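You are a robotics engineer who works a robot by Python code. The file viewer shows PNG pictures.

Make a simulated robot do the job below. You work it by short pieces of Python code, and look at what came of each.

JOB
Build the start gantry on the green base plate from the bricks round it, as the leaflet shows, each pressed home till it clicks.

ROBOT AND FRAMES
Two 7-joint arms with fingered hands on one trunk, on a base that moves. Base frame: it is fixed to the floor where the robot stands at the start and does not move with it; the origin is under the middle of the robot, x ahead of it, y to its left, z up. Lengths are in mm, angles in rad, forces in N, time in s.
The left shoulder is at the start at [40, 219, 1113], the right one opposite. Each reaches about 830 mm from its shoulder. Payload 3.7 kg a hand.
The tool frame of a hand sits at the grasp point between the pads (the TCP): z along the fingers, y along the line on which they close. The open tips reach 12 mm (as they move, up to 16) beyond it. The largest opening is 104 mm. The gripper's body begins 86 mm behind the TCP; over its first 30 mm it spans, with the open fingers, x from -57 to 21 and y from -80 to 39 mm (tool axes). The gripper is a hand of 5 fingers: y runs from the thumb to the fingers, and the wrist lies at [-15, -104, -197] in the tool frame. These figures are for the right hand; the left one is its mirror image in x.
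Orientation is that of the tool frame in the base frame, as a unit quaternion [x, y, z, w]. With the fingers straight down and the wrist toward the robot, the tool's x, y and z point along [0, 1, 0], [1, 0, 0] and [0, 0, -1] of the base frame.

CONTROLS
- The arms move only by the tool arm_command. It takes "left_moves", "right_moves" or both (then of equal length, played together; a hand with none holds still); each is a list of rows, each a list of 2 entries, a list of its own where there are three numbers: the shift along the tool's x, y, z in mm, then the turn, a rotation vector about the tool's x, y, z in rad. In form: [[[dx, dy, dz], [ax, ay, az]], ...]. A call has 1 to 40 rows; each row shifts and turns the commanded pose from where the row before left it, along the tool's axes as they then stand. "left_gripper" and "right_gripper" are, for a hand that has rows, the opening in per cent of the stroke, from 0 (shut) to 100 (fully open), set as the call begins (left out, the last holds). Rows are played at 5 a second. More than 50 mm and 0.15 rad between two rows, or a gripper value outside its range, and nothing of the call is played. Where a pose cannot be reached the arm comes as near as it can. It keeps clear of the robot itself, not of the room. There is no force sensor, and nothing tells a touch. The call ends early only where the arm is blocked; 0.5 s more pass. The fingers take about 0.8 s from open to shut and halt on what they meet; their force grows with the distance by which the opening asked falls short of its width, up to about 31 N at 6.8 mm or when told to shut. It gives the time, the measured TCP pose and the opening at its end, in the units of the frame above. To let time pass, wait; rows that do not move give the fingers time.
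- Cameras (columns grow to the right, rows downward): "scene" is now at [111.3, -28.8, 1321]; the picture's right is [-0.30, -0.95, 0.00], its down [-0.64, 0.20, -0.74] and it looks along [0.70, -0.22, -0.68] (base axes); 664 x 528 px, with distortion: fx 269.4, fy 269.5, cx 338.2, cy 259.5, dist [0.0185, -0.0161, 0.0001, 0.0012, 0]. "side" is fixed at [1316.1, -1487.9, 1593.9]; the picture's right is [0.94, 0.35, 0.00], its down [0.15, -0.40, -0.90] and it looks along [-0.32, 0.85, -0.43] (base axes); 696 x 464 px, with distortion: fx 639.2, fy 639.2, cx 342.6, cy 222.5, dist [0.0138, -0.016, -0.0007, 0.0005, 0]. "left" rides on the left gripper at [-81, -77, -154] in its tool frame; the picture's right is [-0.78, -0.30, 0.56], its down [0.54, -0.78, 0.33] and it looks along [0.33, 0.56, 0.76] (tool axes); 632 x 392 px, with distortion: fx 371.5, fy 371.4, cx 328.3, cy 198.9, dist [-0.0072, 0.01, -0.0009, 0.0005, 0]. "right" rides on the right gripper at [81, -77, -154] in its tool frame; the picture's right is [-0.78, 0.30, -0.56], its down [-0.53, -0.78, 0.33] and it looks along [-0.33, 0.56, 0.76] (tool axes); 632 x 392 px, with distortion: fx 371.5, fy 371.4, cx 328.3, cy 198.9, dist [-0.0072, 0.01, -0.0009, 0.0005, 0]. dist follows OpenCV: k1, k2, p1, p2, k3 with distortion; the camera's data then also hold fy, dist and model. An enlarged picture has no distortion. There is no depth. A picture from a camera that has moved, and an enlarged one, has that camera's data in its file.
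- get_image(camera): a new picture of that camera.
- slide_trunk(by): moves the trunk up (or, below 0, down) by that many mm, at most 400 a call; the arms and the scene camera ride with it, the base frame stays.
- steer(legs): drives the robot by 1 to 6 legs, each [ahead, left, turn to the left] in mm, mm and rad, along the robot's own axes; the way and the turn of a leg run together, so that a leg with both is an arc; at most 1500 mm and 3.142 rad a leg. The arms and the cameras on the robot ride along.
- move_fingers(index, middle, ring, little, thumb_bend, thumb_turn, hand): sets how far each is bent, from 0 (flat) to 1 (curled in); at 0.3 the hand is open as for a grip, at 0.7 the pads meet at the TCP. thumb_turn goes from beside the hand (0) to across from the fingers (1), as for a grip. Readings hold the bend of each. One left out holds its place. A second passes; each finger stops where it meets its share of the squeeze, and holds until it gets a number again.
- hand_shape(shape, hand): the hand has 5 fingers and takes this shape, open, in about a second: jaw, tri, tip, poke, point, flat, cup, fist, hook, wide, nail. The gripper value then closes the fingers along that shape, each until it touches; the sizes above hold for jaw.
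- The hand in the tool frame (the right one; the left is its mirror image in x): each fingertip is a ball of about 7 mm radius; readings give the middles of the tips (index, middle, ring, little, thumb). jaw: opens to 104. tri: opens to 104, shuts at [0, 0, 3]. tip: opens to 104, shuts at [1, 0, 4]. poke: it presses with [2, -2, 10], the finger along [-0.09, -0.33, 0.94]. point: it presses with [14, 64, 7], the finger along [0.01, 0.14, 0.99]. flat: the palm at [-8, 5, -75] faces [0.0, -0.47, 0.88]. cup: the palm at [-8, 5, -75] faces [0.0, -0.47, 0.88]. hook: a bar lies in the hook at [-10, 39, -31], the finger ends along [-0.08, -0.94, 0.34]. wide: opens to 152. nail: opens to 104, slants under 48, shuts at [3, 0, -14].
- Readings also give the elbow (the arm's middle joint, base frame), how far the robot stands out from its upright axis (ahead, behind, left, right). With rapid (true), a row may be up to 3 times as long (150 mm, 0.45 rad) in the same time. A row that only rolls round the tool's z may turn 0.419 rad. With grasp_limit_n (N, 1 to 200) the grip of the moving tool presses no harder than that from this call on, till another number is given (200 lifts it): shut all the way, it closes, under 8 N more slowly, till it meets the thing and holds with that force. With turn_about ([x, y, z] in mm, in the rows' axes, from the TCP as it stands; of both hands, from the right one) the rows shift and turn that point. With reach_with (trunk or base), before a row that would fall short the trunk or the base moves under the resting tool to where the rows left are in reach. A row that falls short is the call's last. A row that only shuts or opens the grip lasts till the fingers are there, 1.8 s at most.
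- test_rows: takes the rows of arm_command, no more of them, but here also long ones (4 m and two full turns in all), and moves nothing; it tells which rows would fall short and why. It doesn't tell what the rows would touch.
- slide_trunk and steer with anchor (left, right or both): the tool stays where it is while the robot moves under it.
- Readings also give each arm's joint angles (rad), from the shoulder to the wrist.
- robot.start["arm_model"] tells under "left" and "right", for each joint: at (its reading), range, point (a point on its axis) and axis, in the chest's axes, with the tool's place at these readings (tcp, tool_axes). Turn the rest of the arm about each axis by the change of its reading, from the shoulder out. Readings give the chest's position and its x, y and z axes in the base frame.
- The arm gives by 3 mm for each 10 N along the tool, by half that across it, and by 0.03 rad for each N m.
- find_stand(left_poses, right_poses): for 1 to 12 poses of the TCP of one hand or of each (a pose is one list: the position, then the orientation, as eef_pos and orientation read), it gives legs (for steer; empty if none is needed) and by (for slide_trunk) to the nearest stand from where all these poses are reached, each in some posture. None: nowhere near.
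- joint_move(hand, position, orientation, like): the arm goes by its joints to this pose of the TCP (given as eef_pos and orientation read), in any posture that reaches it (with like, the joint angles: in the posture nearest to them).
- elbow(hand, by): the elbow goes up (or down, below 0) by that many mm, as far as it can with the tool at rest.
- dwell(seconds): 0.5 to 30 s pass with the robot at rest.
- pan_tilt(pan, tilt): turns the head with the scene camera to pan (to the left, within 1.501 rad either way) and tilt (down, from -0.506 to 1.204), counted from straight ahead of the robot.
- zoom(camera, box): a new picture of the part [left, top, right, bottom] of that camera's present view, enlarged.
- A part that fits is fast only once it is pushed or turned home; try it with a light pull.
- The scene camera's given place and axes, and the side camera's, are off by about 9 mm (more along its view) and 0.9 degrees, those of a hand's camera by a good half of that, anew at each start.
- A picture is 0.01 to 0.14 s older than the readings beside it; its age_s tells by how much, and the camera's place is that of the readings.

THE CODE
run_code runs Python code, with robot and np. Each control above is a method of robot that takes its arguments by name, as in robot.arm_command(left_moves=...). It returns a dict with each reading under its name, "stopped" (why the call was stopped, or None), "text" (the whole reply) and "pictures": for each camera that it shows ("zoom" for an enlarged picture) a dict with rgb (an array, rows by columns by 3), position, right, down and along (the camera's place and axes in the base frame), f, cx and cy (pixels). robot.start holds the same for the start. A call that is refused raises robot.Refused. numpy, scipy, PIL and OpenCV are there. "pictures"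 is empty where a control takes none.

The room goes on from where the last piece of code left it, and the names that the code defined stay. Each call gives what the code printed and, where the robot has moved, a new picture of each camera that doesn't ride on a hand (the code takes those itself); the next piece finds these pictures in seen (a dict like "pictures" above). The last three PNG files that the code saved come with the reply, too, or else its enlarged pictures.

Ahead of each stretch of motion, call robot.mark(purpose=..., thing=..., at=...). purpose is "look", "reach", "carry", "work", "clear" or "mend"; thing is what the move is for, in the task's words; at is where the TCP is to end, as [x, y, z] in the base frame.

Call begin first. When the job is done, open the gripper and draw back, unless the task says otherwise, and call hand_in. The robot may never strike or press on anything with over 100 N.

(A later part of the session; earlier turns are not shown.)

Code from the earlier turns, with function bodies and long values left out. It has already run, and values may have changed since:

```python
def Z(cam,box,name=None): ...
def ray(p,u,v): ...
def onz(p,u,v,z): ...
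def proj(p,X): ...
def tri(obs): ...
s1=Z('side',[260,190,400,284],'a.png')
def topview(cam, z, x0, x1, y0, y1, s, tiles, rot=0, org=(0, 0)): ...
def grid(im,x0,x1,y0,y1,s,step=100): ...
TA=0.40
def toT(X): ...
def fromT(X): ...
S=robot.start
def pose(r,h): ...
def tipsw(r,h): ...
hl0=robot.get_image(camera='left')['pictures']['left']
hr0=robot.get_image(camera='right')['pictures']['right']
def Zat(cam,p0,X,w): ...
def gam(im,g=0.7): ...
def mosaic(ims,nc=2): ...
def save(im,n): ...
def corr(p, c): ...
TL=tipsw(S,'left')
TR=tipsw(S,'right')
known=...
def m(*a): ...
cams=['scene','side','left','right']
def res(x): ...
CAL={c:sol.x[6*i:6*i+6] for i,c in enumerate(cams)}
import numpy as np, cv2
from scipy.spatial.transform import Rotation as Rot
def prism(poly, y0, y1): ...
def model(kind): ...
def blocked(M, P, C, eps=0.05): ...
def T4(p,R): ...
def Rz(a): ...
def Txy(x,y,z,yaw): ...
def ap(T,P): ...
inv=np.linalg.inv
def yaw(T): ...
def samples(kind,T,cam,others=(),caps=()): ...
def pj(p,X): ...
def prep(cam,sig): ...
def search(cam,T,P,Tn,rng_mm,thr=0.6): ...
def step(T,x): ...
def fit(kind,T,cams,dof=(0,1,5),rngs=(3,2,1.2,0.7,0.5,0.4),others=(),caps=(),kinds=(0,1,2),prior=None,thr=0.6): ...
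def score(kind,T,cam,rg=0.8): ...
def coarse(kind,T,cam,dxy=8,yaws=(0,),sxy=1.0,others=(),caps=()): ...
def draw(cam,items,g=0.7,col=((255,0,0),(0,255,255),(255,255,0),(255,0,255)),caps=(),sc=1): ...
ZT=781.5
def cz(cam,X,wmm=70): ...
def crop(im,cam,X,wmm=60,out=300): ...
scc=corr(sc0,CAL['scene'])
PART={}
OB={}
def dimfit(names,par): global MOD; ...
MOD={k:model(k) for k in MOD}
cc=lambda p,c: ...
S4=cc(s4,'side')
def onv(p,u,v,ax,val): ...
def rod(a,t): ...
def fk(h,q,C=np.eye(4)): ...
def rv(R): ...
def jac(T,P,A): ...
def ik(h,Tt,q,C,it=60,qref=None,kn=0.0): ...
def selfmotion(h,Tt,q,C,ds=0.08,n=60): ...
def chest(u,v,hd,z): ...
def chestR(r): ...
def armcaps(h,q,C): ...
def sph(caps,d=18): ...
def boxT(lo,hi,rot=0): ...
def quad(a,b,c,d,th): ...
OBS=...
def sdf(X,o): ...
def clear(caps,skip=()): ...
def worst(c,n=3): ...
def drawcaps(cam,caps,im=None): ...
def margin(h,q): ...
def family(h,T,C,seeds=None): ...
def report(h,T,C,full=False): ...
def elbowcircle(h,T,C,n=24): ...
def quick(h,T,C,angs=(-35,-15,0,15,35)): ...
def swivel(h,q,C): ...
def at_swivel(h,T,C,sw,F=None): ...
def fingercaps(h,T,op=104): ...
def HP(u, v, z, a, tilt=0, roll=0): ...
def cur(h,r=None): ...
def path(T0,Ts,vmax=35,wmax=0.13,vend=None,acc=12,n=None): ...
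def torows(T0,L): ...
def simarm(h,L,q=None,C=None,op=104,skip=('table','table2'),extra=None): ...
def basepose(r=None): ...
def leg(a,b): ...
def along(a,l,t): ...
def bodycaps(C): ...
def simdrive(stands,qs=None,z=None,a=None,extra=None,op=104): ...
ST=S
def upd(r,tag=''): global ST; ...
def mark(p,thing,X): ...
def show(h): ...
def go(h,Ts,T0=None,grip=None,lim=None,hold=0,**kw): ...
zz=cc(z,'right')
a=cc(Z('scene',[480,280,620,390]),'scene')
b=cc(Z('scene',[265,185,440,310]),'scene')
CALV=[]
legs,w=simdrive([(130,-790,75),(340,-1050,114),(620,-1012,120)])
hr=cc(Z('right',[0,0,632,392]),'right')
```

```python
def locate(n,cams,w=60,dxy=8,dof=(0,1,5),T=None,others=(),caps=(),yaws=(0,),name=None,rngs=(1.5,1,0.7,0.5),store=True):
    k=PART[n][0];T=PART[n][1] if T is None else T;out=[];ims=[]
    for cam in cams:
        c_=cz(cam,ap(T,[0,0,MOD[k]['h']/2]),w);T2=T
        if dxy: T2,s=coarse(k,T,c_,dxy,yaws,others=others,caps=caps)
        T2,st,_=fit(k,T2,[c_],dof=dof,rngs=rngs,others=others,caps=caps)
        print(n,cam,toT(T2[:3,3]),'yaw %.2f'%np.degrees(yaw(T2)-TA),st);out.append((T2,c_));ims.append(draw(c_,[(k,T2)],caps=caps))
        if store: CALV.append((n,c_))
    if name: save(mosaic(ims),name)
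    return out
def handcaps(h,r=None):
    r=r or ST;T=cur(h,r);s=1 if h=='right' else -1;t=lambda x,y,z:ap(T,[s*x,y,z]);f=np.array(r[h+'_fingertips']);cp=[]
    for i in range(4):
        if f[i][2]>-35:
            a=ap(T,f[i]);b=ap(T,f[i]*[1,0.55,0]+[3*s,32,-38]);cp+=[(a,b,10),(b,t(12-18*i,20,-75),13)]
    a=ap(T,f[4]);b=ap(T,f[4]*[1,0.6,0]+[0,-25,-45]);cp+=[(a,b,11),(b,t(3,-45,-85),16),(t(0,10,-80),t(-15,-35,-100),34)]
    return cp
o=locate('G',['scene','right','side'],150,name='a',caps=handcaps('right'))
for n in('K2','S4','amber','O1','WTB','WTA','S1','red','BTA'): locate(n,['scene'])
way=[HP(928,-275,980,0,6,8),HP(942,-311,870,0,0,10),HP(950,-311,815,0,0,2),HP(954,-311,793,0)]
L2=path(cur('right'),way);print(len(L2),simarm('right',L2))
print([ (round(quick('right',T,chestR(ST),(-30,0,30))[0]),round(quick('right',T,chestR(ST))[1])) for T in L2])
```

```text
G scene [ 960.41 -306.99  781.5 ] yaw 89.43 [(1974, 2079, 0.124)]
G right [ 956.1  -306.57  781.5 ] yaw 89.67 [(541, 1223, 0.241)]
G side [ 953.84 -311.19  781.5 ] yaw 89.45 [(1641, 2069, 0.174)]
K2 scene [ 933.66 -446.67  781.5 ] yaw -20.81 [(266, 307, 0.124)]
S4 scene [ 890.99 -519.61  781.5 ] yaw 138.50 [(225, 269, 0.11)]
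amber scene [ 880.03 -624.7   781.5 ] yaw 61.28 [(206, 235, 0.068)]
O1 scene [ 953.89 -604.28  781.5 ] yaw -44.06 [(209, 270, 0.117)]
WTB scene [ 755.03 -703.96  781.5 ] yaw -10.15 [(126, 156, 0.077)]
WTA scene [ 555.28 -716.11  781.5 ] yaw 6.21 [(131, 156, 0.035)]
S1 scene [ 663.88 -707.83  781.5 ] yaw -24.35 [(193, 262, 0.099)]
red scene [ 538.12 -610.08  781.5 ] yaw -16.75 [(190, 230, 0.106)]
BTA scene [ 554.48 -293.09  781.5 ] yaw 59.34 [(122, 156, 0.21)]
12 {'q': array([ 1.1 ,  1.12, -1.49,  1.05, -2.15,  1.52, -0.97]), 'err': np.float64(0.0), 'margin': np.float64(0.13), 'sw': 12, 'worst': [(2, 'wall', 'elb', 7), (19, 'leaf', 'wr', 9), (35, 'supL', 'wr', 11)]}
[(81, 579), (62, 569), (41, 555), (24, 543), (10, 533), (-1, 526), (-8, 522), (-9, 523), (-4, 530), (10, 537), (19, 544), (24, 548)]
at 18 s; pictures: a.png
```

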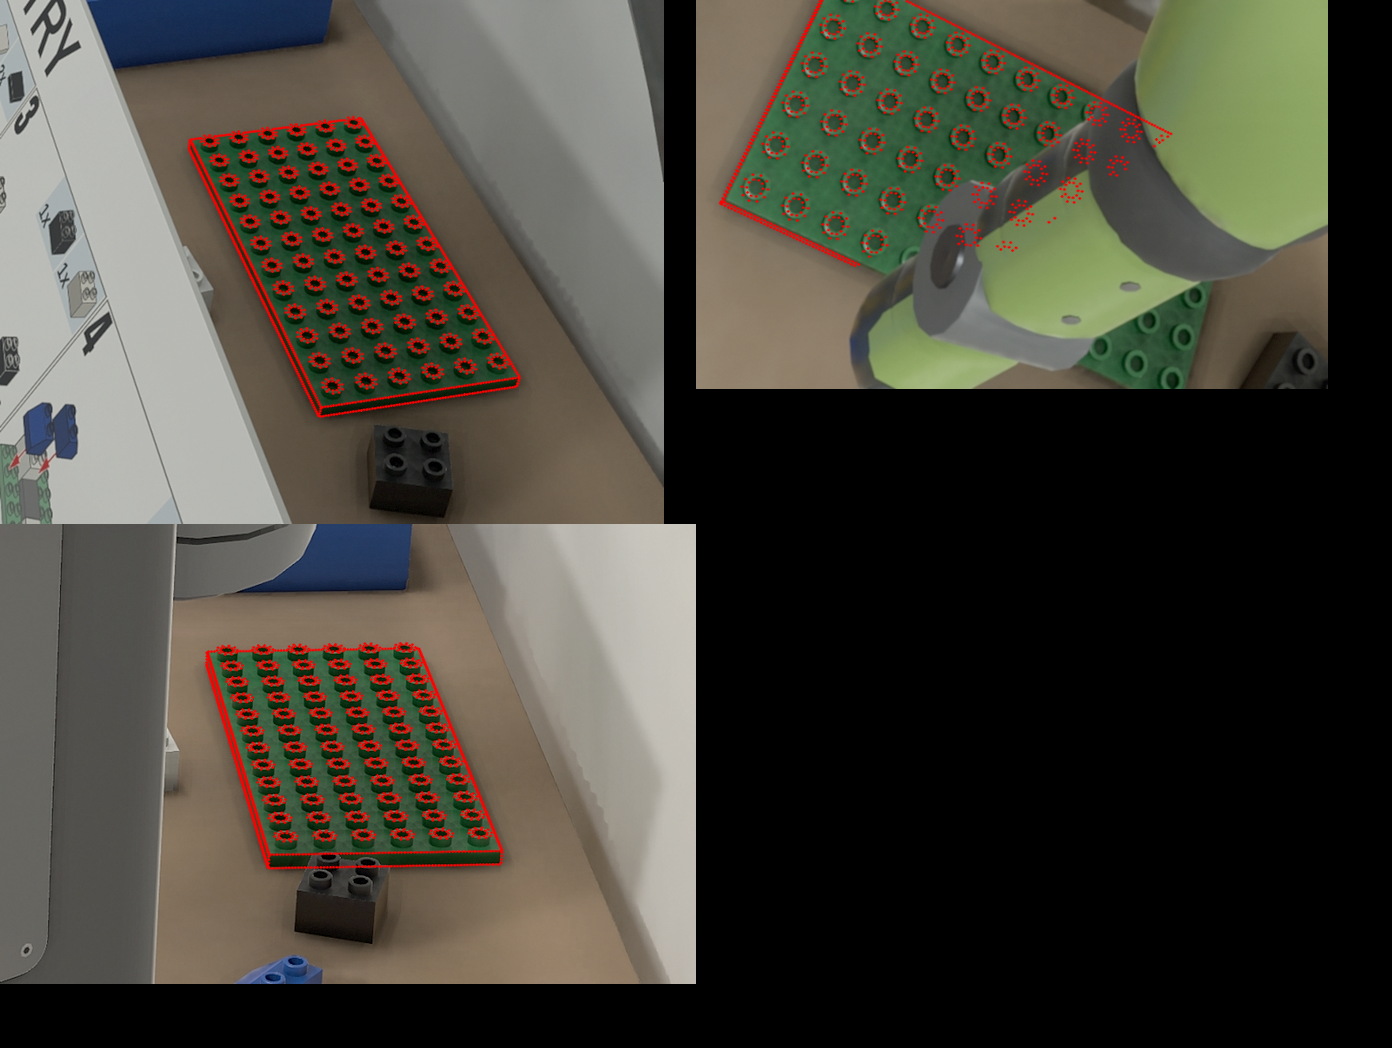

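```python
ba=r'''
VIEWS=[]   # dict(cam,raw,state,inst,P,q,n,w)
INST={}
def addview(inst,kind,T,c,others=(),caps=(),dof=(0,1,2,5)):
    T2,st,obs=fit(kind,T,[c],dof=dof,rngs=(1.0,0.6,0.5),others=others,caps=caps)
    _,P,q,n,w,N=obs[0];ppm=c['f']/((T2[:3,3]-c['position'])@c['along'])
    e=((pj(c,ap(T2,P))-q)*n).sum(1)/ppm;m=np.where(abs(e)<max(0.3,0.9/ppm))[0]
    if len(m)<30: return
    m=m[np.linspace(0,len(m)-1,min(len(m),70)).astype(int)]
    raw=c['raw'];key=(c['cam'],)+tuple(np.round(raw['position'],1))
    VIEWS.append(dict(cam=c['cam'],raw=raw,state=key,inst=inst,P=P[m],q=(q-(e*ppm)[:,None]*0*n)[m],n=n[m],w=1/max(0.25*ppm,0.8)))
    INST.setdefault(inst,np.array([T[0,3],T[1,3],yaw(T)]))
TIPOBS=[]  # (cam,raw,X,uv,sigma_mm): fingertip seen by a camera
def bundle(fixz=False):
    global ZT
    states=sorted(set([v['state'] for v in VIEWS if v['cam']!='side']));ins=list(INST)
    ns=len(states);o1=24;o2=o1+6*ns;o3=o2+3*len(ins)
    x0=np.r_[np.concatenate([CAL[c] for c in cams]),np.zeros(6*ns),np.concatenate([INST[i] for i in ins]),ZT]
    sc=np.ones(len(x0));sc[:o2]=np.tile([1,1,1,.002,.002,.002],4+ns);sc[o2+2:o3:3]=0.02
    blocks=[]
    for i,c in enumerate(cams):
        s=np.array([6]*3+[0.011]*3) if c in('scene','side') else np.array([3.5]*3+[0.008]*3)
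        blocks.append((np.arange(6*i,6*i+6),lambda x,s=s:x/s))
    for i in range(ns): blocks.append((np.arange(o1+6*i,o1+6*i+6),lambda x:x/np.array([0.8]*3+[0.0015]*3)))
    for v in VIEWS:
        i=cams.index(v['cam']);j=ins.index(v['inst']);idx=list(range(6*i,6*i+6))+list(range(o2+3*j,o2+3*j+3))+[o3]
        if v['cam']!='side': k=states.index(v['state']);idx+=list(range(o1+6*k,o1+6*k+6))
        def f(x,v=v):
            c=corr(v['raw'],x[:6]+(x[10:16] if len(x)>10 else 0));return ((pj(c,ap(Txy(x[6],x[7],x[9],x[8]),v['P']))-v['q'])*v['n']).sum(1)*v['w']*0.35
        blocks.append((np.array(idx),f))
    for c,p,X,uv,sg in TIPOBS:
        i=cams.index(c)
        def f(x,p=p,X=X,uv=uv,sg=sg):
            q=corr(p,x);return (proj(q,X)-uv)*((X-q['position'])@q['along'])/q['f']/sg
        blocks.append((np.arange(6*i,6*i+6),f))
    x=x0.copy()
    for it in range(4):
        H=np.zeros((len(x),len(x)));g=np.zeros(len(x));cost=0;nr=0
        for idx,f in blocks:
            r=f(x[idx]);J=np.stack([(f(x[idx]+1e-3*sc[idx]*np.eye(len(idx))[k])-r)/1e-3 for k in range(len(idx))],1)
            H[np.ix_(idx,idx)]+=J.T@J;g[idx]+=J.T@r;cost+=r@r;nr+=len(r)
        x-=sc*np.linalg.solve(H+1e-6*np.eye(len(x)),g)
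    sd=np.sqrt(np.diag(inv(H+1e-6*np.eye(len(x)))))*sc
    for i,c in enumerate(cams):
        CAL[c]=x[6*i:6*i+6];print(c,CAL[c][:3],CAL[c][3:]*1e3,'sd',sd[6*i:6*i+3],sd[6*i+3:6*i+6]*1e3)
    for j,i in enumerate(ins): INST[i]=x[o2+3*j:o2+3*j+3]
    ZT=float(x[-1]);print('ZT',round(ZT,2),round(sd[-1],2),'cost',round(cost),nr,'state rms',np.sqrt((x[o1:o2].reshape(-1,6)**2).mean(0))*[1,1,1,1e3,1e3,1e3])
    for n in PART:
        if CURI.get(n,n) in INST: a=INST[CURI.get(n,n)];PART[n][1]=Txy(a[0],a[1],ZT,a[2])
CURI={}
'''
open('ba.py','w').write(ba);exec(ba)
for c_,p,X,uv in known: TIPOBS.append((c_,{k:v for k,v in p.items() if k not in('rgb','_c')},X,np.array(uv,float),2.0))
for n,C in OB.items():
    for c_ in C:
        k,T=PART[n];T2,_=coarse(k,T,c_,3,sxy=0.5);addview(n,k,T2,c_)
for n,c_ in CALV:
    k,T=PART[n];cp=handcaps('right') if c_['cam']=='right' else ()
    T2,_=coarse(k,T,c_,8);addview(n,k,T2,c_,caps=cp)
CALV=[]
bundle()
for n in PART: print(n,toT(PART[n][1][:3,3]),round(np.degrees(yaw(PART[n][1])-TA),1))
```

```text
scene [ 1.36  8.17 -0.03] [ 6.09 -4.56 -2.29] sd [1.08 0.71 0.8 ] [1.   1.58 1.41]
side [  7.18  -2.33 -12.05] [ -0.82 -11.09  -2.78] sd [2.86 0.96 1.49] [0.39 1.59 0.84]
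left [-3.52  4.72  1.29] [-3.95  1.75  1.52] sd [1.02 1.28 1.06] [3.03 2.19 2.41]
right [1.9  4.17 0.83] [-10.28  -1.04  -5.01] sd [1.35 1.42 1.12] [3.43 3.46 2.38]
ZT 779.83 0.73 cost 136 4012 state rms [0.26 0.36 0.22 0.38 0.62 0.15]
W1 [ 559.76 -178.15  779.83] 21.9
K1 [538.14 -83.4  779.83] 35.0
BTA [ 552.09 -294.41  779.83] 59.5
BTB [ 656.26 -174.64  779.83] -14.2
lime [794.86 -13.79 779.83] 11.4
red [ 537.36 -613.1   779.83] -16.5
WTA [ 555.25 -719.43  779.83] 6.4
K3 [976.18 258.04 779.83] 26.6
WTB [ 755.51 -706.25  779.83] -9.8
W3 [ 864.84 -319.63  779.83] 6.3
K2 [ 933.04 -447.38  779.83] -20.5
W2 [ 988.68 -678.53  779.83] 14.3
S1 [ 664.05 -710.52  779.83] -24.0
S2 [ 822.43 -719.75  779.83] -162.8
S3 [ 889.52 -711.79  779.83] 87.9
S4 [ 890.78 -520.72  779.83] 138.8
amber [ 880.27 -626.18  779.83] 61.7
O1 [ 954.05 -605.39  779.83] -43.8
O2 [947.35 167.21 779.83] -64.2
G [ 959.08 -307.28  779.83] 89.7
B12 [ 554.2  -467.1   779.83] 80.1
K6 [ 752.21 -126.35  779.83] 80.4
at 18 s; pictures: none, as the robot has not moved
```

```python
way=[HP(925,-245,990,0,6,8),HP(938,-272,885,0,0,9),HP(952,-295,830,0,0,3)]
L2=path(cur('right'),way,vmax=30);sa=simarm('right',L2);print(len(L2),sa)
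qq=[ (round(quick('right',T,chestR(ST),(-30,0,30))[0]),round(quick('right',T,chestR(ST))[1])) for T in L2];print(qq)
assert sa['worst'][0][0]>12 and min(q[0] for q in qq)>12
r=go('right',way,vmax=30,grip=100);show('right');print(swivel('right',np.array(ST['right_joint angles']),chestR(ST)),r['right_fingertips'])
CMD={'right':way[-1]}
hr=cc(Z('right',[0,0,632,392]),'right');save(gam(hr['rgb']),'c')
```

```text
12 {'q': array([ 1.16,  1.13, -1.41,  1.02, -2.14,  1.57, -1.07]), 'err': np.float64(0.0), 'margin': np.float64(0.17), 'sw': 6, 'worst': [(17, 'leaf', 'wr', 10), (30, 'wall', 'fing', 11), (63, 'supL', 'wr', 11)]}
[(85, 582), (73, 577), (60, 571), (49, 566), (40, 562), (34, 559), (32, 560), (33, 562), (32, 563), (29, 559), (25, 554), (24, 552)]
right tcp [ 951.58 -296.68  832.3 ] ypr [0.34 3.11 0.14] w 101.8 elbow [ 961.01 -577.41 1115.8 ] q [ 1.16  1.16 -1.41  1.06 -2.14  1.58 -1.05] chest [ 624.81 -985.61  121.3 ] 1171.2 t 21.5
6.425575562256155 [[7.8, 57.7, 3.4], [-9.3, 58.1, 4.3], [-25.0, -7.3, -55.0], [-35.6, -8.1, -61.9], [0.0, -59.5, 2.6]]
at 22 s; pictures: scene, side, c.png
```

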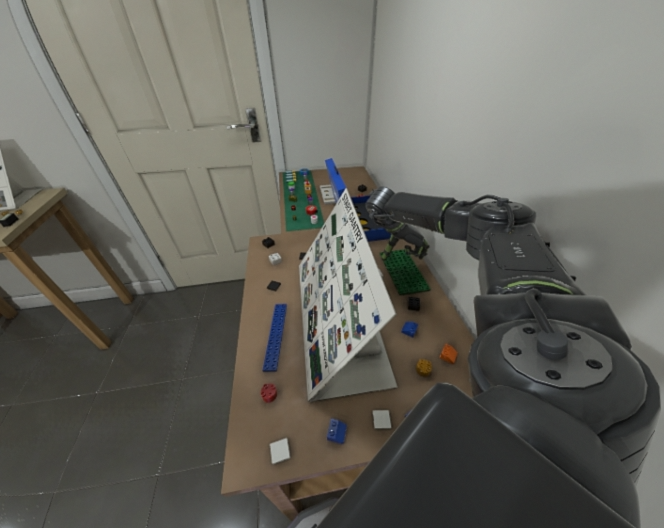

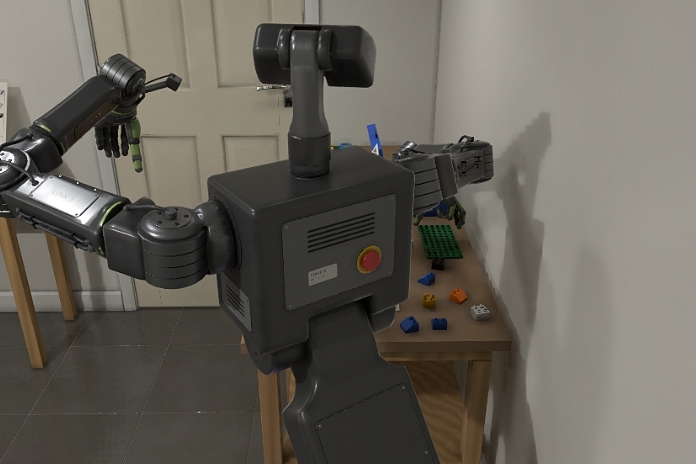

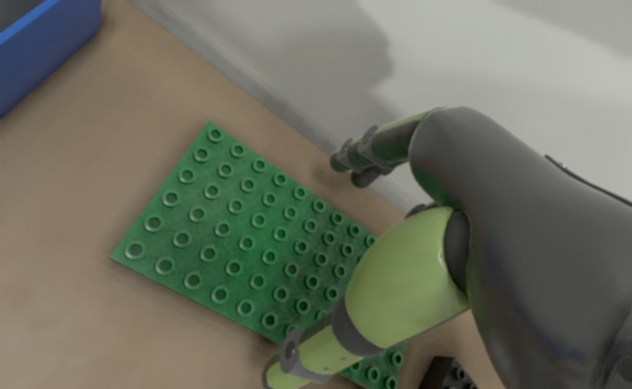

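```python
o=locate('G',['right'],150,name='a',caps=handcaps('right'),dof=(0,1,2,5),store=False)
addview('G','green',o[0][0],o[0][1],caps=handcaps('right'))
def tipview(cam,h,idx,w=50):
    Tp=tipsw(ST,h)[idx];c_=cz(cam,Tp.mean(0),w);im=gam(c_['rgb'],0.55).copy()
    for t in Tp:
        q=pj(c_,t);rr=7*c_['f']/((t-c_['position'])@c_['along']);cv2.circle(im,(int(q[0]),int(q[1])),int(rr),(255,0,0),1);print(cam,q,round(rr,1))
    return im,c_
v=[tipview('right','right',[0,1]),tipview('right','right',[4]),tipview('scene','right',[0,1,4],130),tipview('side','right',[0,1],100)]
save(mosaic([x[0] for x in v]),'b')
```

```text
G right [ 958.05 -310.08  781.25] yaw 89.67 [(1124, 1361, 0.1)]
right [265.52 155.69] 55.2
right [362.49 229.86] 53.5
right [315.75 332.62] 54.2
scene [402.49 242.59] 14.3
scene [417.63 266.28] 14.5
scene [181.82 273.67] 14.8
side [343.53 219.56] 15.9
side [351.97 238.51] 16.1
at 22 s; pictures: a.png, b.png
```

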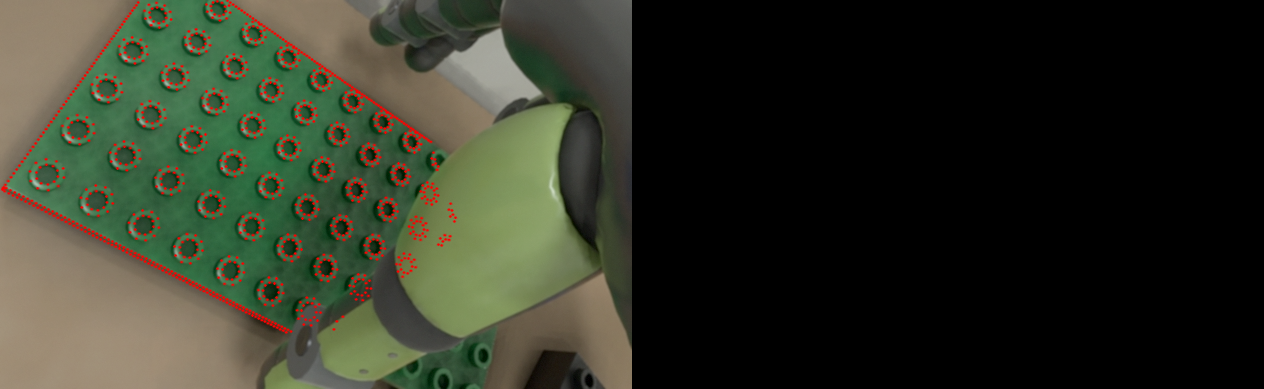

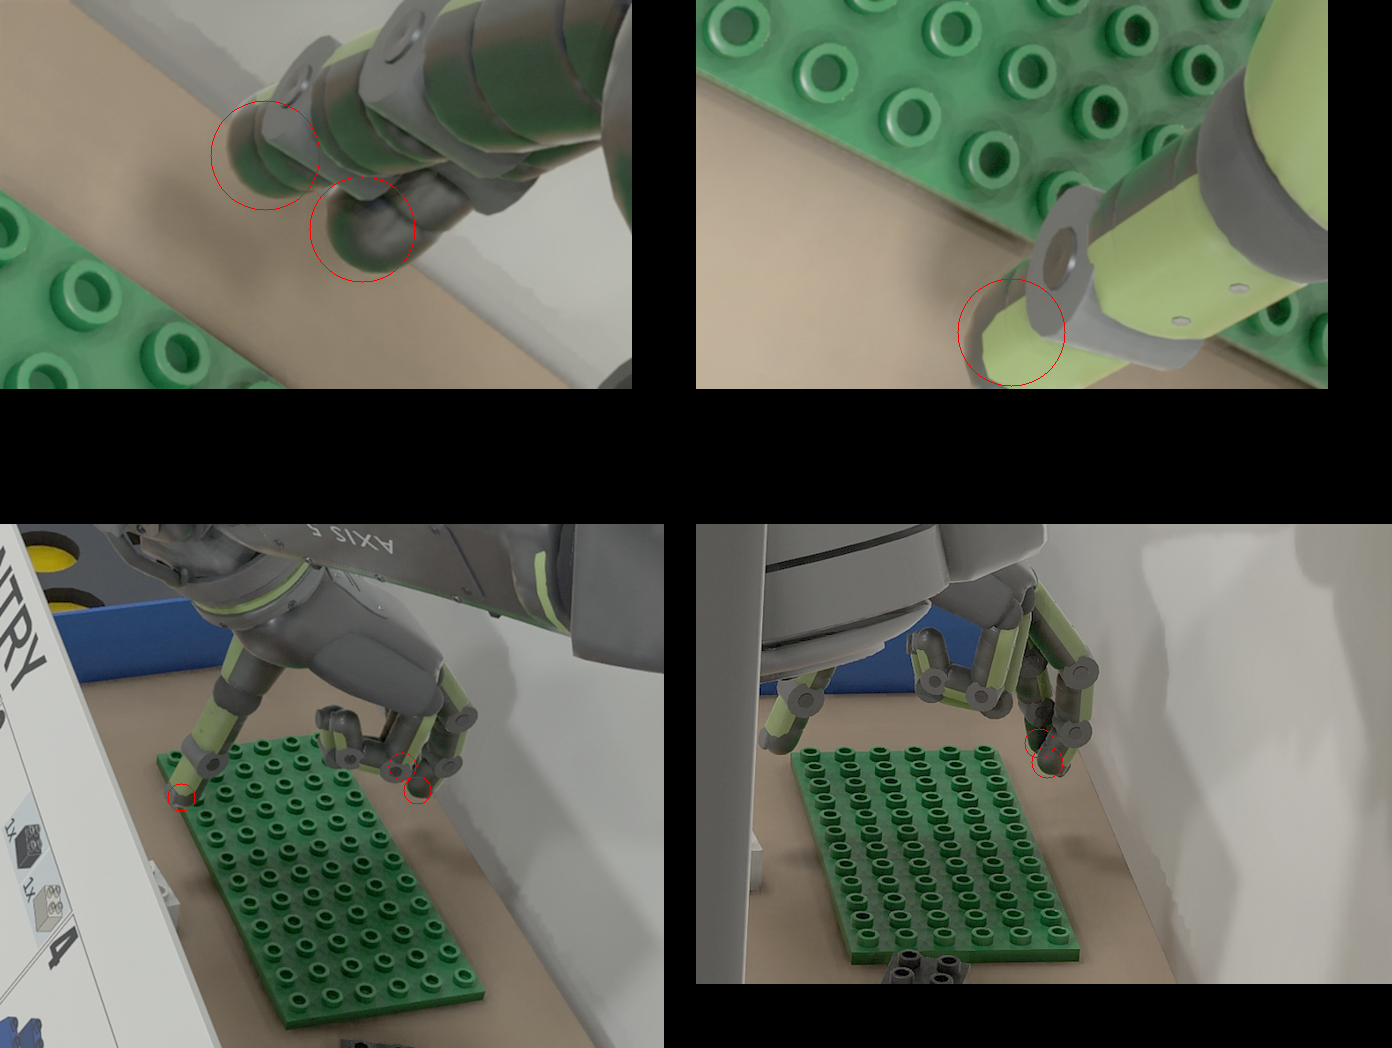

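```python
def camT(p): return T4(p['position'],np.stack([p['right'],p['down'],p['along']],1))
np.set_printoptions(precision=4)
for p,r_,h in((hr0,S,'right'),(v[0][1]['raw'],ST,'right'),(v[1][1]['raw'],ST,'right'),(hl0,S,'left')):
    print((inv(cur(h,r_))@camT(p))[:3])
np.set_printoptions(precision=2)
Tp=tipsw(ST,'right')
TIPOBS+=[('right',v[0][1]['raw'],Tp[0],np.array([277,148.]),1.0),('right',v[0][1]['raw'],Tp[1],np.array([376,223.]),1.0),('scene',v[2][1]['raw'],Tp[1],np.array([419,262.]),1.2),('scene',v[2][1]['raw'],Tp[4],np.array([183,270.]),1.2),('side',v[3][1]['raw'],Tp[1],np.array([1051-696,757-524.]),1.2)]
bundle()
print(toT(PART['G'][1][:3,3]),np.degrees(yaw(PART['G'][1])-TA))
o=locate('G',['right','scene'],150,caps=handcaps('right'),dof=(0,1,2,5),store=False)
```

```text
[[  -0.7746   -0.5363   -0.3351   81.8   ]
 [   0.2969   -0.7763    0.5561  -78.4   ]
 [  -0.5583    0.3313    0.7606 -154.9   ]]
[[  -0.7775   -0.5324   -0.3348   81.1313]
 [   0.2947   -0.7787    0.5538  -78.2142]
 [  -0.5556    0.3318    0.7624 -156.7794]]
[[  -0.7775   -0.5324   -0.3348   81.1313]
 [   0.2947   -0.7787    0.5538  -78.2142]
 [  -0.5556    0.3318    0.7624 -156.7794]]
[[  -0.7756    0.5349    0.3352  -80.4   ]
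 [  -0.2956   -0.777     0.5559  -77.3348]
 [   0.5578    0.332     0.7607 -153.5818]]
scene [0.59 8.82 0.  ] [ 5.81 -3.77 -0.85] sd [1.01 0.65 0.74] [0.92 1.33 1.22]
side [  4.38  -1.35 -11.54] [-0.67 -9.83 -1.75] sd [2.45 0.86 1.38] [0.38 1.38 0.67]
left [-3.39  4.93  1.62] [-3.09  2.67  2.7 ] sd [1.01 1.27 1.02] [2.94 2.15 2.33]
right [0.15 4.06 1.37] [-12.52   1.69  -4.69] sd [0.89 0.87 0.86] [2.69 2.81 2.07]
ZT 779.35 0.6 cost 151 4098 state rms [0.47 0.44 0.34 0.37 0.72 0.33]
[ 958.3  -308.47  779.35] 89.62705204222033
G right [ 957.57 -309.58  780.07] yaw 89.56 [(1115, 1392, 0.1)]
G scene [ 959.16 -307.84  779.77] yaw 89.61 [(1807, 1924, 0.111)]
at 22 s; pictures: 204_zoom.png, 206_zoom.png
```

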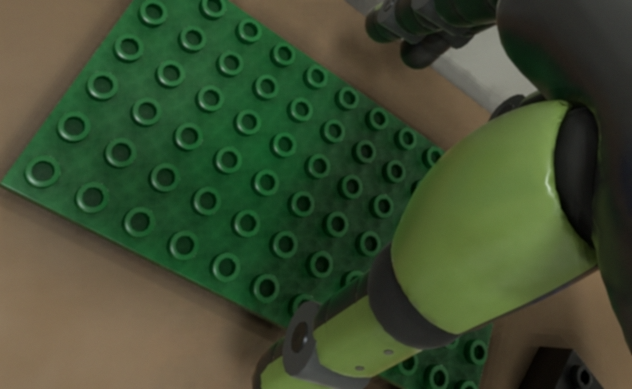

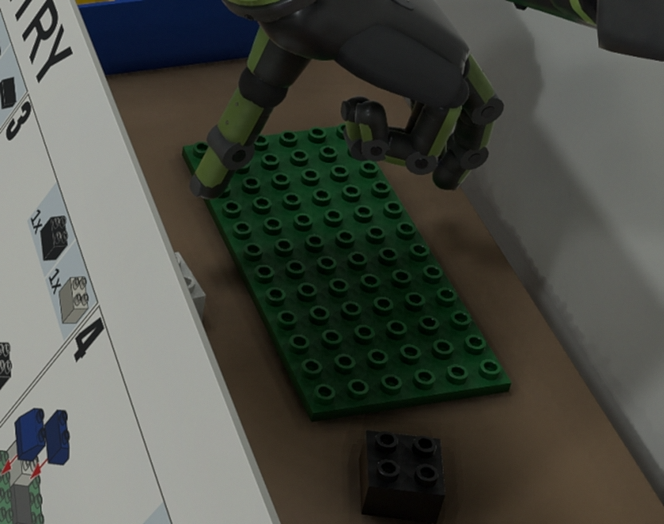

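```python
MNT={'left':[],'right':[]}
def campose(h):
    p=robot.get_image(camera=h)['pictures'][h];T=camT(p);U,_,Vt=np.linalg.svd(T[:3,:3]);T[:3,:3]=U@Vt
    D=inv(cur(h))@T
    if not any(np.allclose(D,x) for x in MNT[h]): MNT[h].append(D)
    return T
def mount(h):
    s=1 if h=='right' else -1;Mi=np.diag([-1,1,1,1.]);Mc=np.diag([-1,1,1,1.])
    L=MNT[h]+[Mi@x@Mc for x in MNT['left' if h=='right' else 'right']]
    p=np.mean([x[:3,3] for x in L],0);nom=np.array([81*s,-77,-154.]);p=np.clip(p,nom-0.5,nom+0.5)
    return T4(p,Rot.from_matrix([x[:3,:3] for x in L]).mean().as_matrix())
def tcp(h): return campose(h)@inv(mount(h))
MNT['right'].append(inv(cur('right',S))@camT(corr(hr0,np.zeros(6))));MNT['left'].append(inv(cur('left',S))@camT(corr(hl0,np.zeros(6))))
l_a=campose('left');l_r=cur('left');Tn=tcp('right');print(toT(Tn[:3,3]),toT(cur('right')[:3,3]))
# finger model: ball centres 6.5 mm over the table
Tg=HP(958.2+0.6,-309+0.5,ZT+6.5+3.2+2.5,-0.4,0,0)@T4([0,0,0],Rot.from_rotvec([-0.011,0,0]).as_matrix())
print(toT(ap(Tg,np.array(ST['right_fingertips'])[[0,1,4]])))
Tm=Tg.copy();Tm[2,3]+=16
print(simarm('right',path(Tn,[Tm,Tg],vmax=12)))
r=go('right',[Tm,Tg],T0=Tn,vmax=14,acc=6);show('right');print(r['right_fingertips'])
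l_b=campose('left');print('left cam moved',(inv(l_a)@l_b)[:3,3],'left reading moved',(inv(l_r)@cur('left'))[:3,3])
Tn=tcp('right');print(toT(Tn[:3,3]),(inv(Tg)@Tn)[:3,3],rv((inv(Tg)@Tn)[:3,:3])*1e3)
v=[tipview('right','right',[0,1]),tipview('right','right',[4]),tipview('scene','right',[0,1,4],130),tipview('side','right',[0,1],100)]
save(mosaic([x[0] for x in v]),'b')
```

```text
[ 950.36 -296.8   834.41] [ 951.58 -296.68  832.3 ]
[[1016.59 -301.1   788.78]
 [1016.88 -318.21  787.89]
 [ 899.33 -308.08  788.29]]
{'q': array([ 1.08,  1.1 , -1.45,  1.02, -2.17,  1.52, -0.98]), 'err': np.float64(0.0), 'margin': np.float64(0.43), 'sw': 11, 'worst': [(17, 'leaf', 'wr', 1), (25, 'wall', 'fing', 2), (36, 'supL', 'wr', 4)]}
right tcp [ 959.22 -308.16  791.5 ] ypr [-0.49 -0.76 -0.32] w 102.0 elbow [ 950.43 -575.98 1099.5 ] q [ 1.08  1.11 -1.45  1.03 -2.17  1.53 -0.98] chest [ 623.87 -985.76  121.3 ] 1172.3 t 23.0
[[7.8, 57.7, 3.4], [-9.3, 58.1, 4.3], [-25.0, -7.3, -55.0], [-35.6, -8.1, -61.9], [0.0, -59.5, 2.6]]
left cam moved [-0.34  0.17  0.18] left reading moved [-0.73  1.89 -1.  ]
[ 957.59 -307.86  790.31] [ 0.63 -1.22  1.23] [-1.19 -5.54  0.62]
right [269.39 158.15] 55.2
right [365.01 232.98] 53.5
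right [315.11 330.71] 54.1
scene [401.36 239.4 ] 14.0
scene [416.15 263.38] 14.2
scene [181.97 281.93] 14.4
side [343.32 218.25] 16.1
side [351.7  237.82] 16.3
at 23 s; pictures: scene, side, b.png
```

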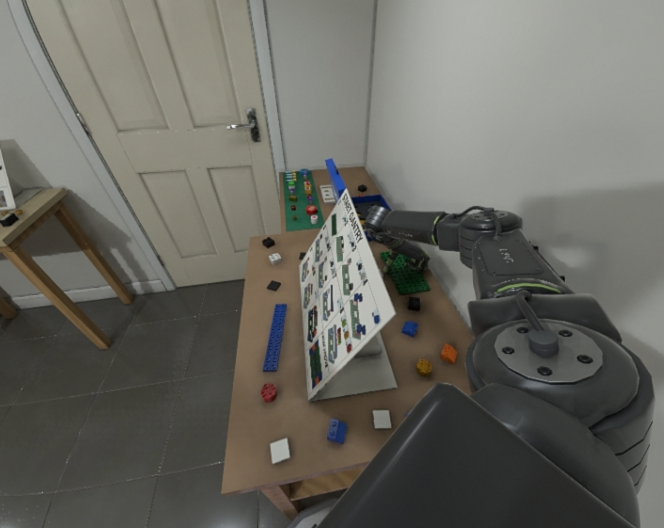

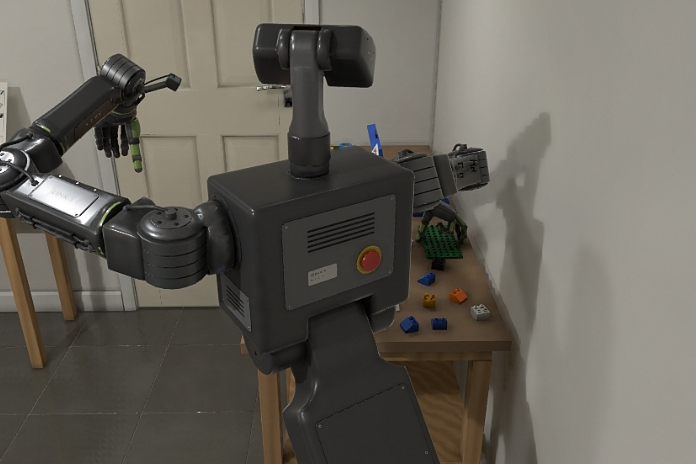

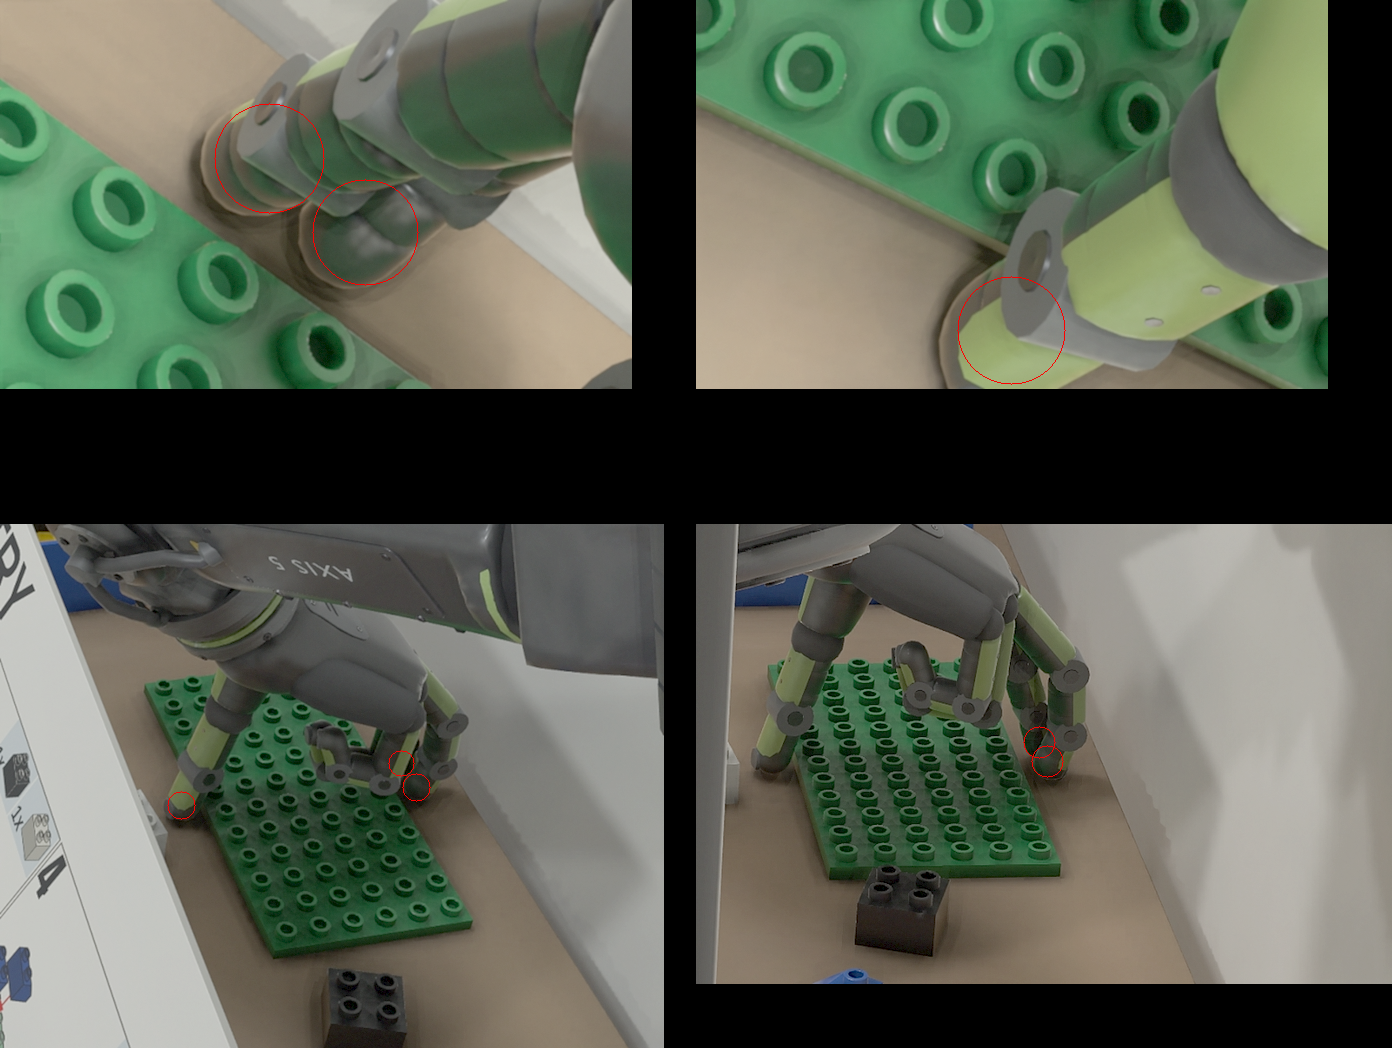

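```python
MR=T4([81,-77,-154],mount('right')[:3,:3]);Mi=np.diag([-1,1,1,1.]);MOUNT={'right':MR,'left':Mi@MR@Mi};print(MR)
def ortho(T):
    T=T.copy();U,_,Vt=np.linalg.svd(T[:3,:3]);T[:3,:3]=U@Vt;return T
def toolof(raw,h): return ortho(camT(raw))@inv(MOUNT[h])
def tcp(h): return campose(h)@inv(MOUNT[h])
def tipsw(r,h): return ap(tcp(h),np.array(r[h+'_fingertips']))
TIPOBS2=[]
tl=ap(toolof(hl0,'left'),np.array(S['left_fingertips']));tr=ap(toolof(hr0,'right'),np.array(S['right_fingertips']))
th=ap(toolof(TIPOBS[-5][1],'right'),np.array(ST['right_fingertips']))
old=np.vstack([TL,TR,Tp]);new=np.vstack([tl,tr,th])
for c_,p,X,uv,sg in TIPOBS:
    i=np.argmin(np.linalg.norm(old-X,axis=1));TIPOBS2.append((c_,p,new[i],uv,sg*0.7))
TIPOBS=TIPOBS2
Tp=tipsw(ST,'right')
TIPOBS+=[('scene',v[2][1]['raw'],Tp[1],np.array([416,266.]),1.0),('side',v[3][1]['raw'],Tp[1],np.array([1047-696,762-524.]),1.0),('side',v[3][1]['raw'],Tp[4],np.array([769-696,757-524.]),1.0)]
o=locate('G',['right'],130,caps=handcaps('right'),dof=(0,1,2,5),store=False,name='a')
addview('G','green',o[0][0],o[0][1],caps=handcaps('right'))
bundle()
o=locate('G',['right'],130,caps=handcaps('right'),dof=(0,1,2,5),store=False,name='a')
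print('tips in plate frame',ap(inv(o[0][0]),Tp[[0,1,4]]))
v=[tipview('right','right',[0,1]),tipview('right','right',[4]),tipview('scene','right',[0,1,4],130),tipview('side','right',[0,1,4],100)]
save(mosaic([x[0] for x in v]),'b')
```

```text
[[  -0.78   -0.53   -0.34   81.  ]
 [   0.3    -0.78    0.56  -77.  ]
 [  -0.56    0.33    0.76 -154.  ]
 [   0.      0.      0.      1.  ]]
G right [ 957.52 -308.66  778.1 ] yaw 89.67 [(858, 1249, 0.102)]
scene [0.87 8.35 0.21] [ 6.36 -5.01 -1.51] sd [0.91 0.58 0.61] [0.85 1.16 1.07]
side [  5.24  -1.84 -10.25] [ -0.58 -10.68  -1.86] sd [2.17 0.74 1.22] [0.37 1.22 0.56]
left [-3.34  5.22  0.98] [-3.29  2.37  1.95] sd [0.89 1.11 0.95] [2.86 2.13 2.23]
right [0.77 4.14 0.31] [-12.86   1.05  -4.95] sd [0.69 0.68 0.64] [2.38 2.44 1.88]
ZT 780.09 0.41 cost 178 4180 state rms [0.53 0.46 0.39 0.5  0.63 0.41]
G right [ 956.97 -308.75  779.09] yaw 89.68 [(862, 1235, 0.102)]
tips in plate frame [[  8.92 -57.97   8.97]
 [ -8.18 -58.34   8.17]
 [  1.37  59.25   8.38]]
right [266.48 156.51] 55.7
right [363.51 231.63] 54.0
right [316.69 339.93] 54.0
scene [397.77 239.4 ] 13.8
scene [412.32 263.1 ] 14.0
scene [181.1  281.22] 14.2
side [437.18 220.8 ] 16.1
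side [445.53 240.4 ] 16.3
side [170.09 233.94] 16.2
at 23 s; pictures: a.png, b.png
```

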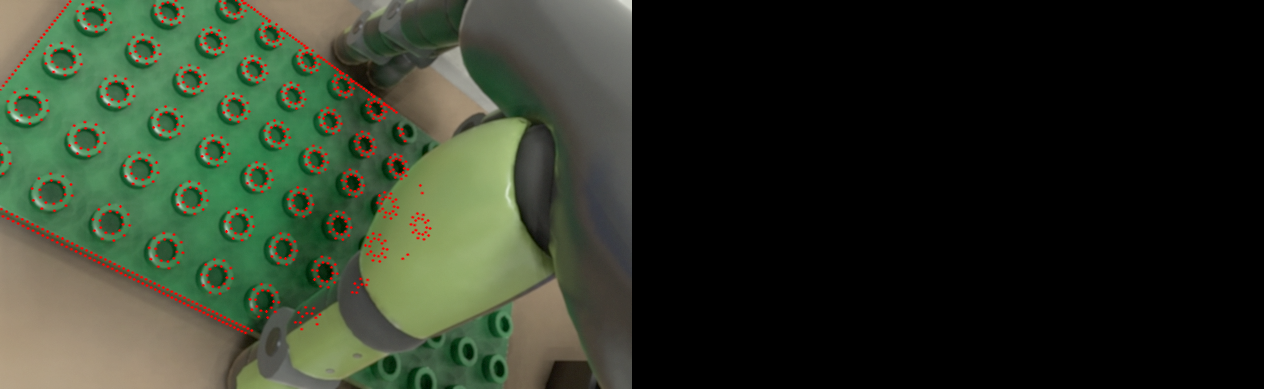

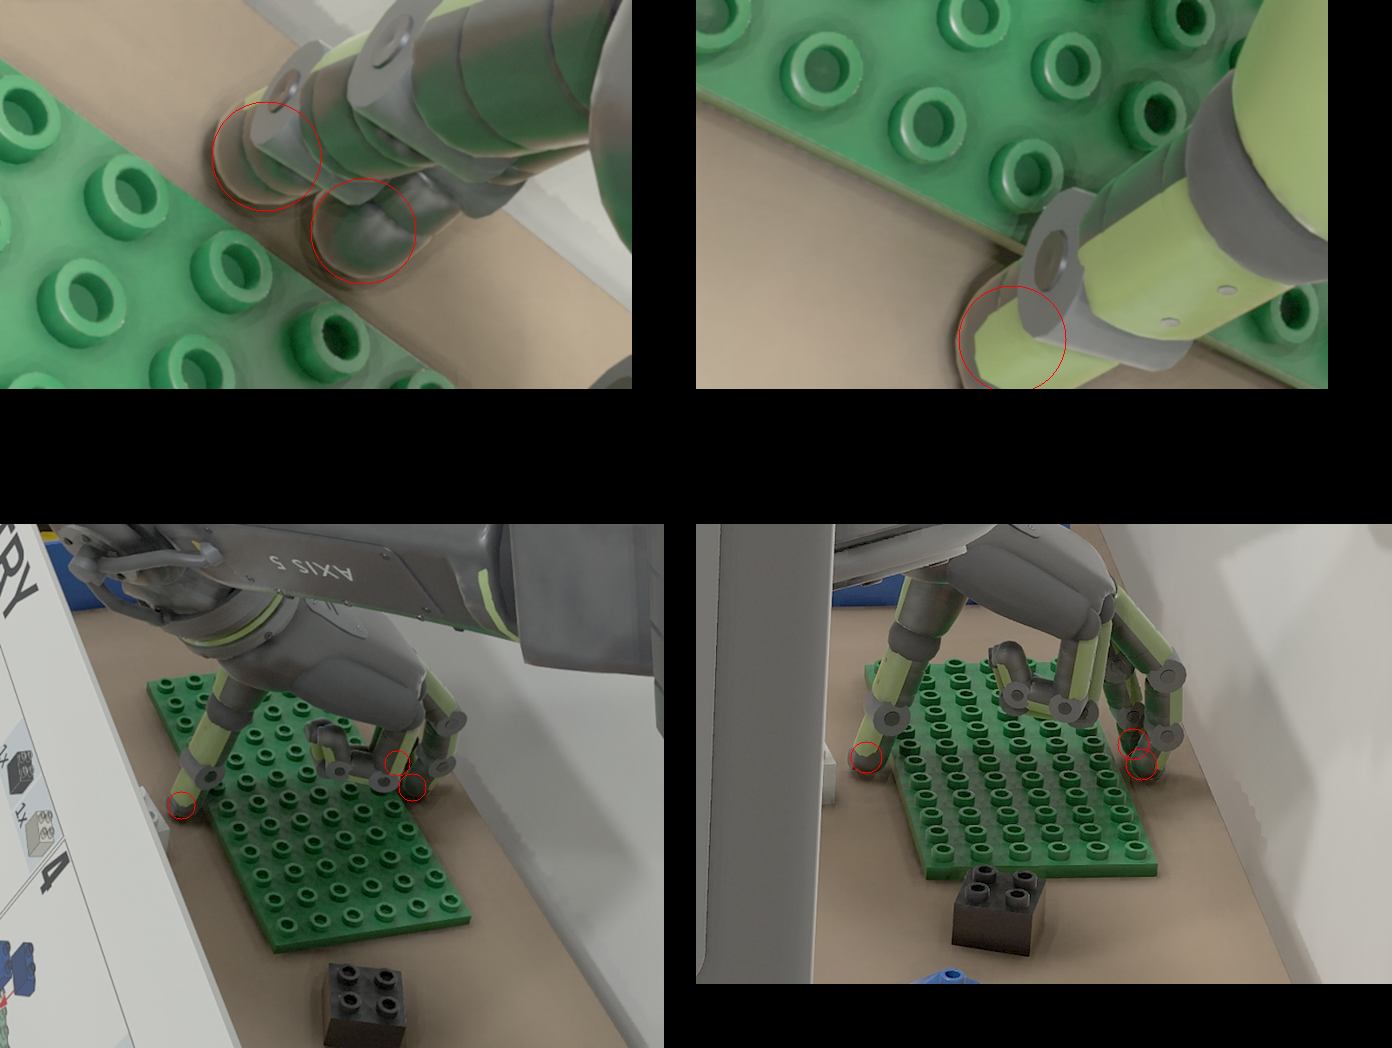

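```python
def rel(h,d,rot=(0,0,0),n=1,grip=None,lim=None,hold=0,world=False):
    d=np.array(d,float);rot=np.array(rot,float)
    if world: R=tcp(h)[:3,:3];d=R.T@d;rot=R.T@rot
    a={h+'_moves':[[list(map(float,d/n)),list(map(float,rot/n))]]*n+[[[0,0,0],[0,0,0]]]*hold}
    if grip is not None: a[h+'_gripper']=float(grip)
    if lim is not None: a['grasp_limit_n']=lim
    return upd(robot.arm_command(**a),'rel')
T1=tcp('right');r=rel('right',[0,0,1.6]);T2=tcp('right');print((inv(T1)@T2)[:3,3],r['right_fingertips'])
r=rel('right',[0,0,0],grip=0,lim=15);T3=tcp('right');print((inv(T2)@T3)[:3,3],r['right_fingertips'],r['right_gripper_width'],r['right_bend'])
print([l for l in r['text'].split('\n') if ':' not in l or 'grip' in l or 'squeeze' in l])
o=locate('G',['right'],130,caps=handcaps('right'),dof=(0,1,2,5),store=False,name='a',dxy=3)
print('tips in plate frame',ap(inv(o[0][0]),tipsw(ST,'right')[[0,1,4]]))
v=[tipview('right','right',[0,1]),tipview('right','right',[4]),tipview('scene','right',[0,1,4],130),tipview('side','right',[0,1,4],100)]
save(mosaic([x[0] for x in v]),'b')
```

```text
[-0.04  2.43 -0.85] [[7.8, 57.7, 3.4], [-8.7, 57.5, 3.9], [-25.0, -7.3, -55.0], [-35.6, -8.1, -61.9], [0.0, -59.5, 2.6]]
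[-1.93  0.78  0.58] [[9.5, 53.1, 4.6], [-9.4, 54.0, 3.7], [-25.0, -7.3, -55.0], [-35.6, -8.1, -61.9], [-0.2, -55.8, 2.9]] 91.8 [0.35, 0.34, 0.95, 0.96, 0.34, 0.98]
['left_gripper_width: 103.6', 'right_gripper_width: 91.8']
G right [ 959.93 -310.55  779.87] yaw 90.19 [(834, 1167, 0.101)]
tips in plate frame [[  9.79 -53.76   7.54]
 [ -9.11 -54.38   8.56]
 [  1.61  55.28   7.38]]
right [257.63 156.88] 55.1
right [374.11 230.31] 53.5
right [315.8  309.68] 54.1
scene [395.12 237.46] 14.0
scene [412.86 261.11] 14.2
scene [193.02 279.21] 14.4
side [426.59 219.51] 15.9
side [436.86 236.98] 16.1
side [182.56 232.97] 16.0
at 24 s; pictures: scene, side, a.png, b.png
```

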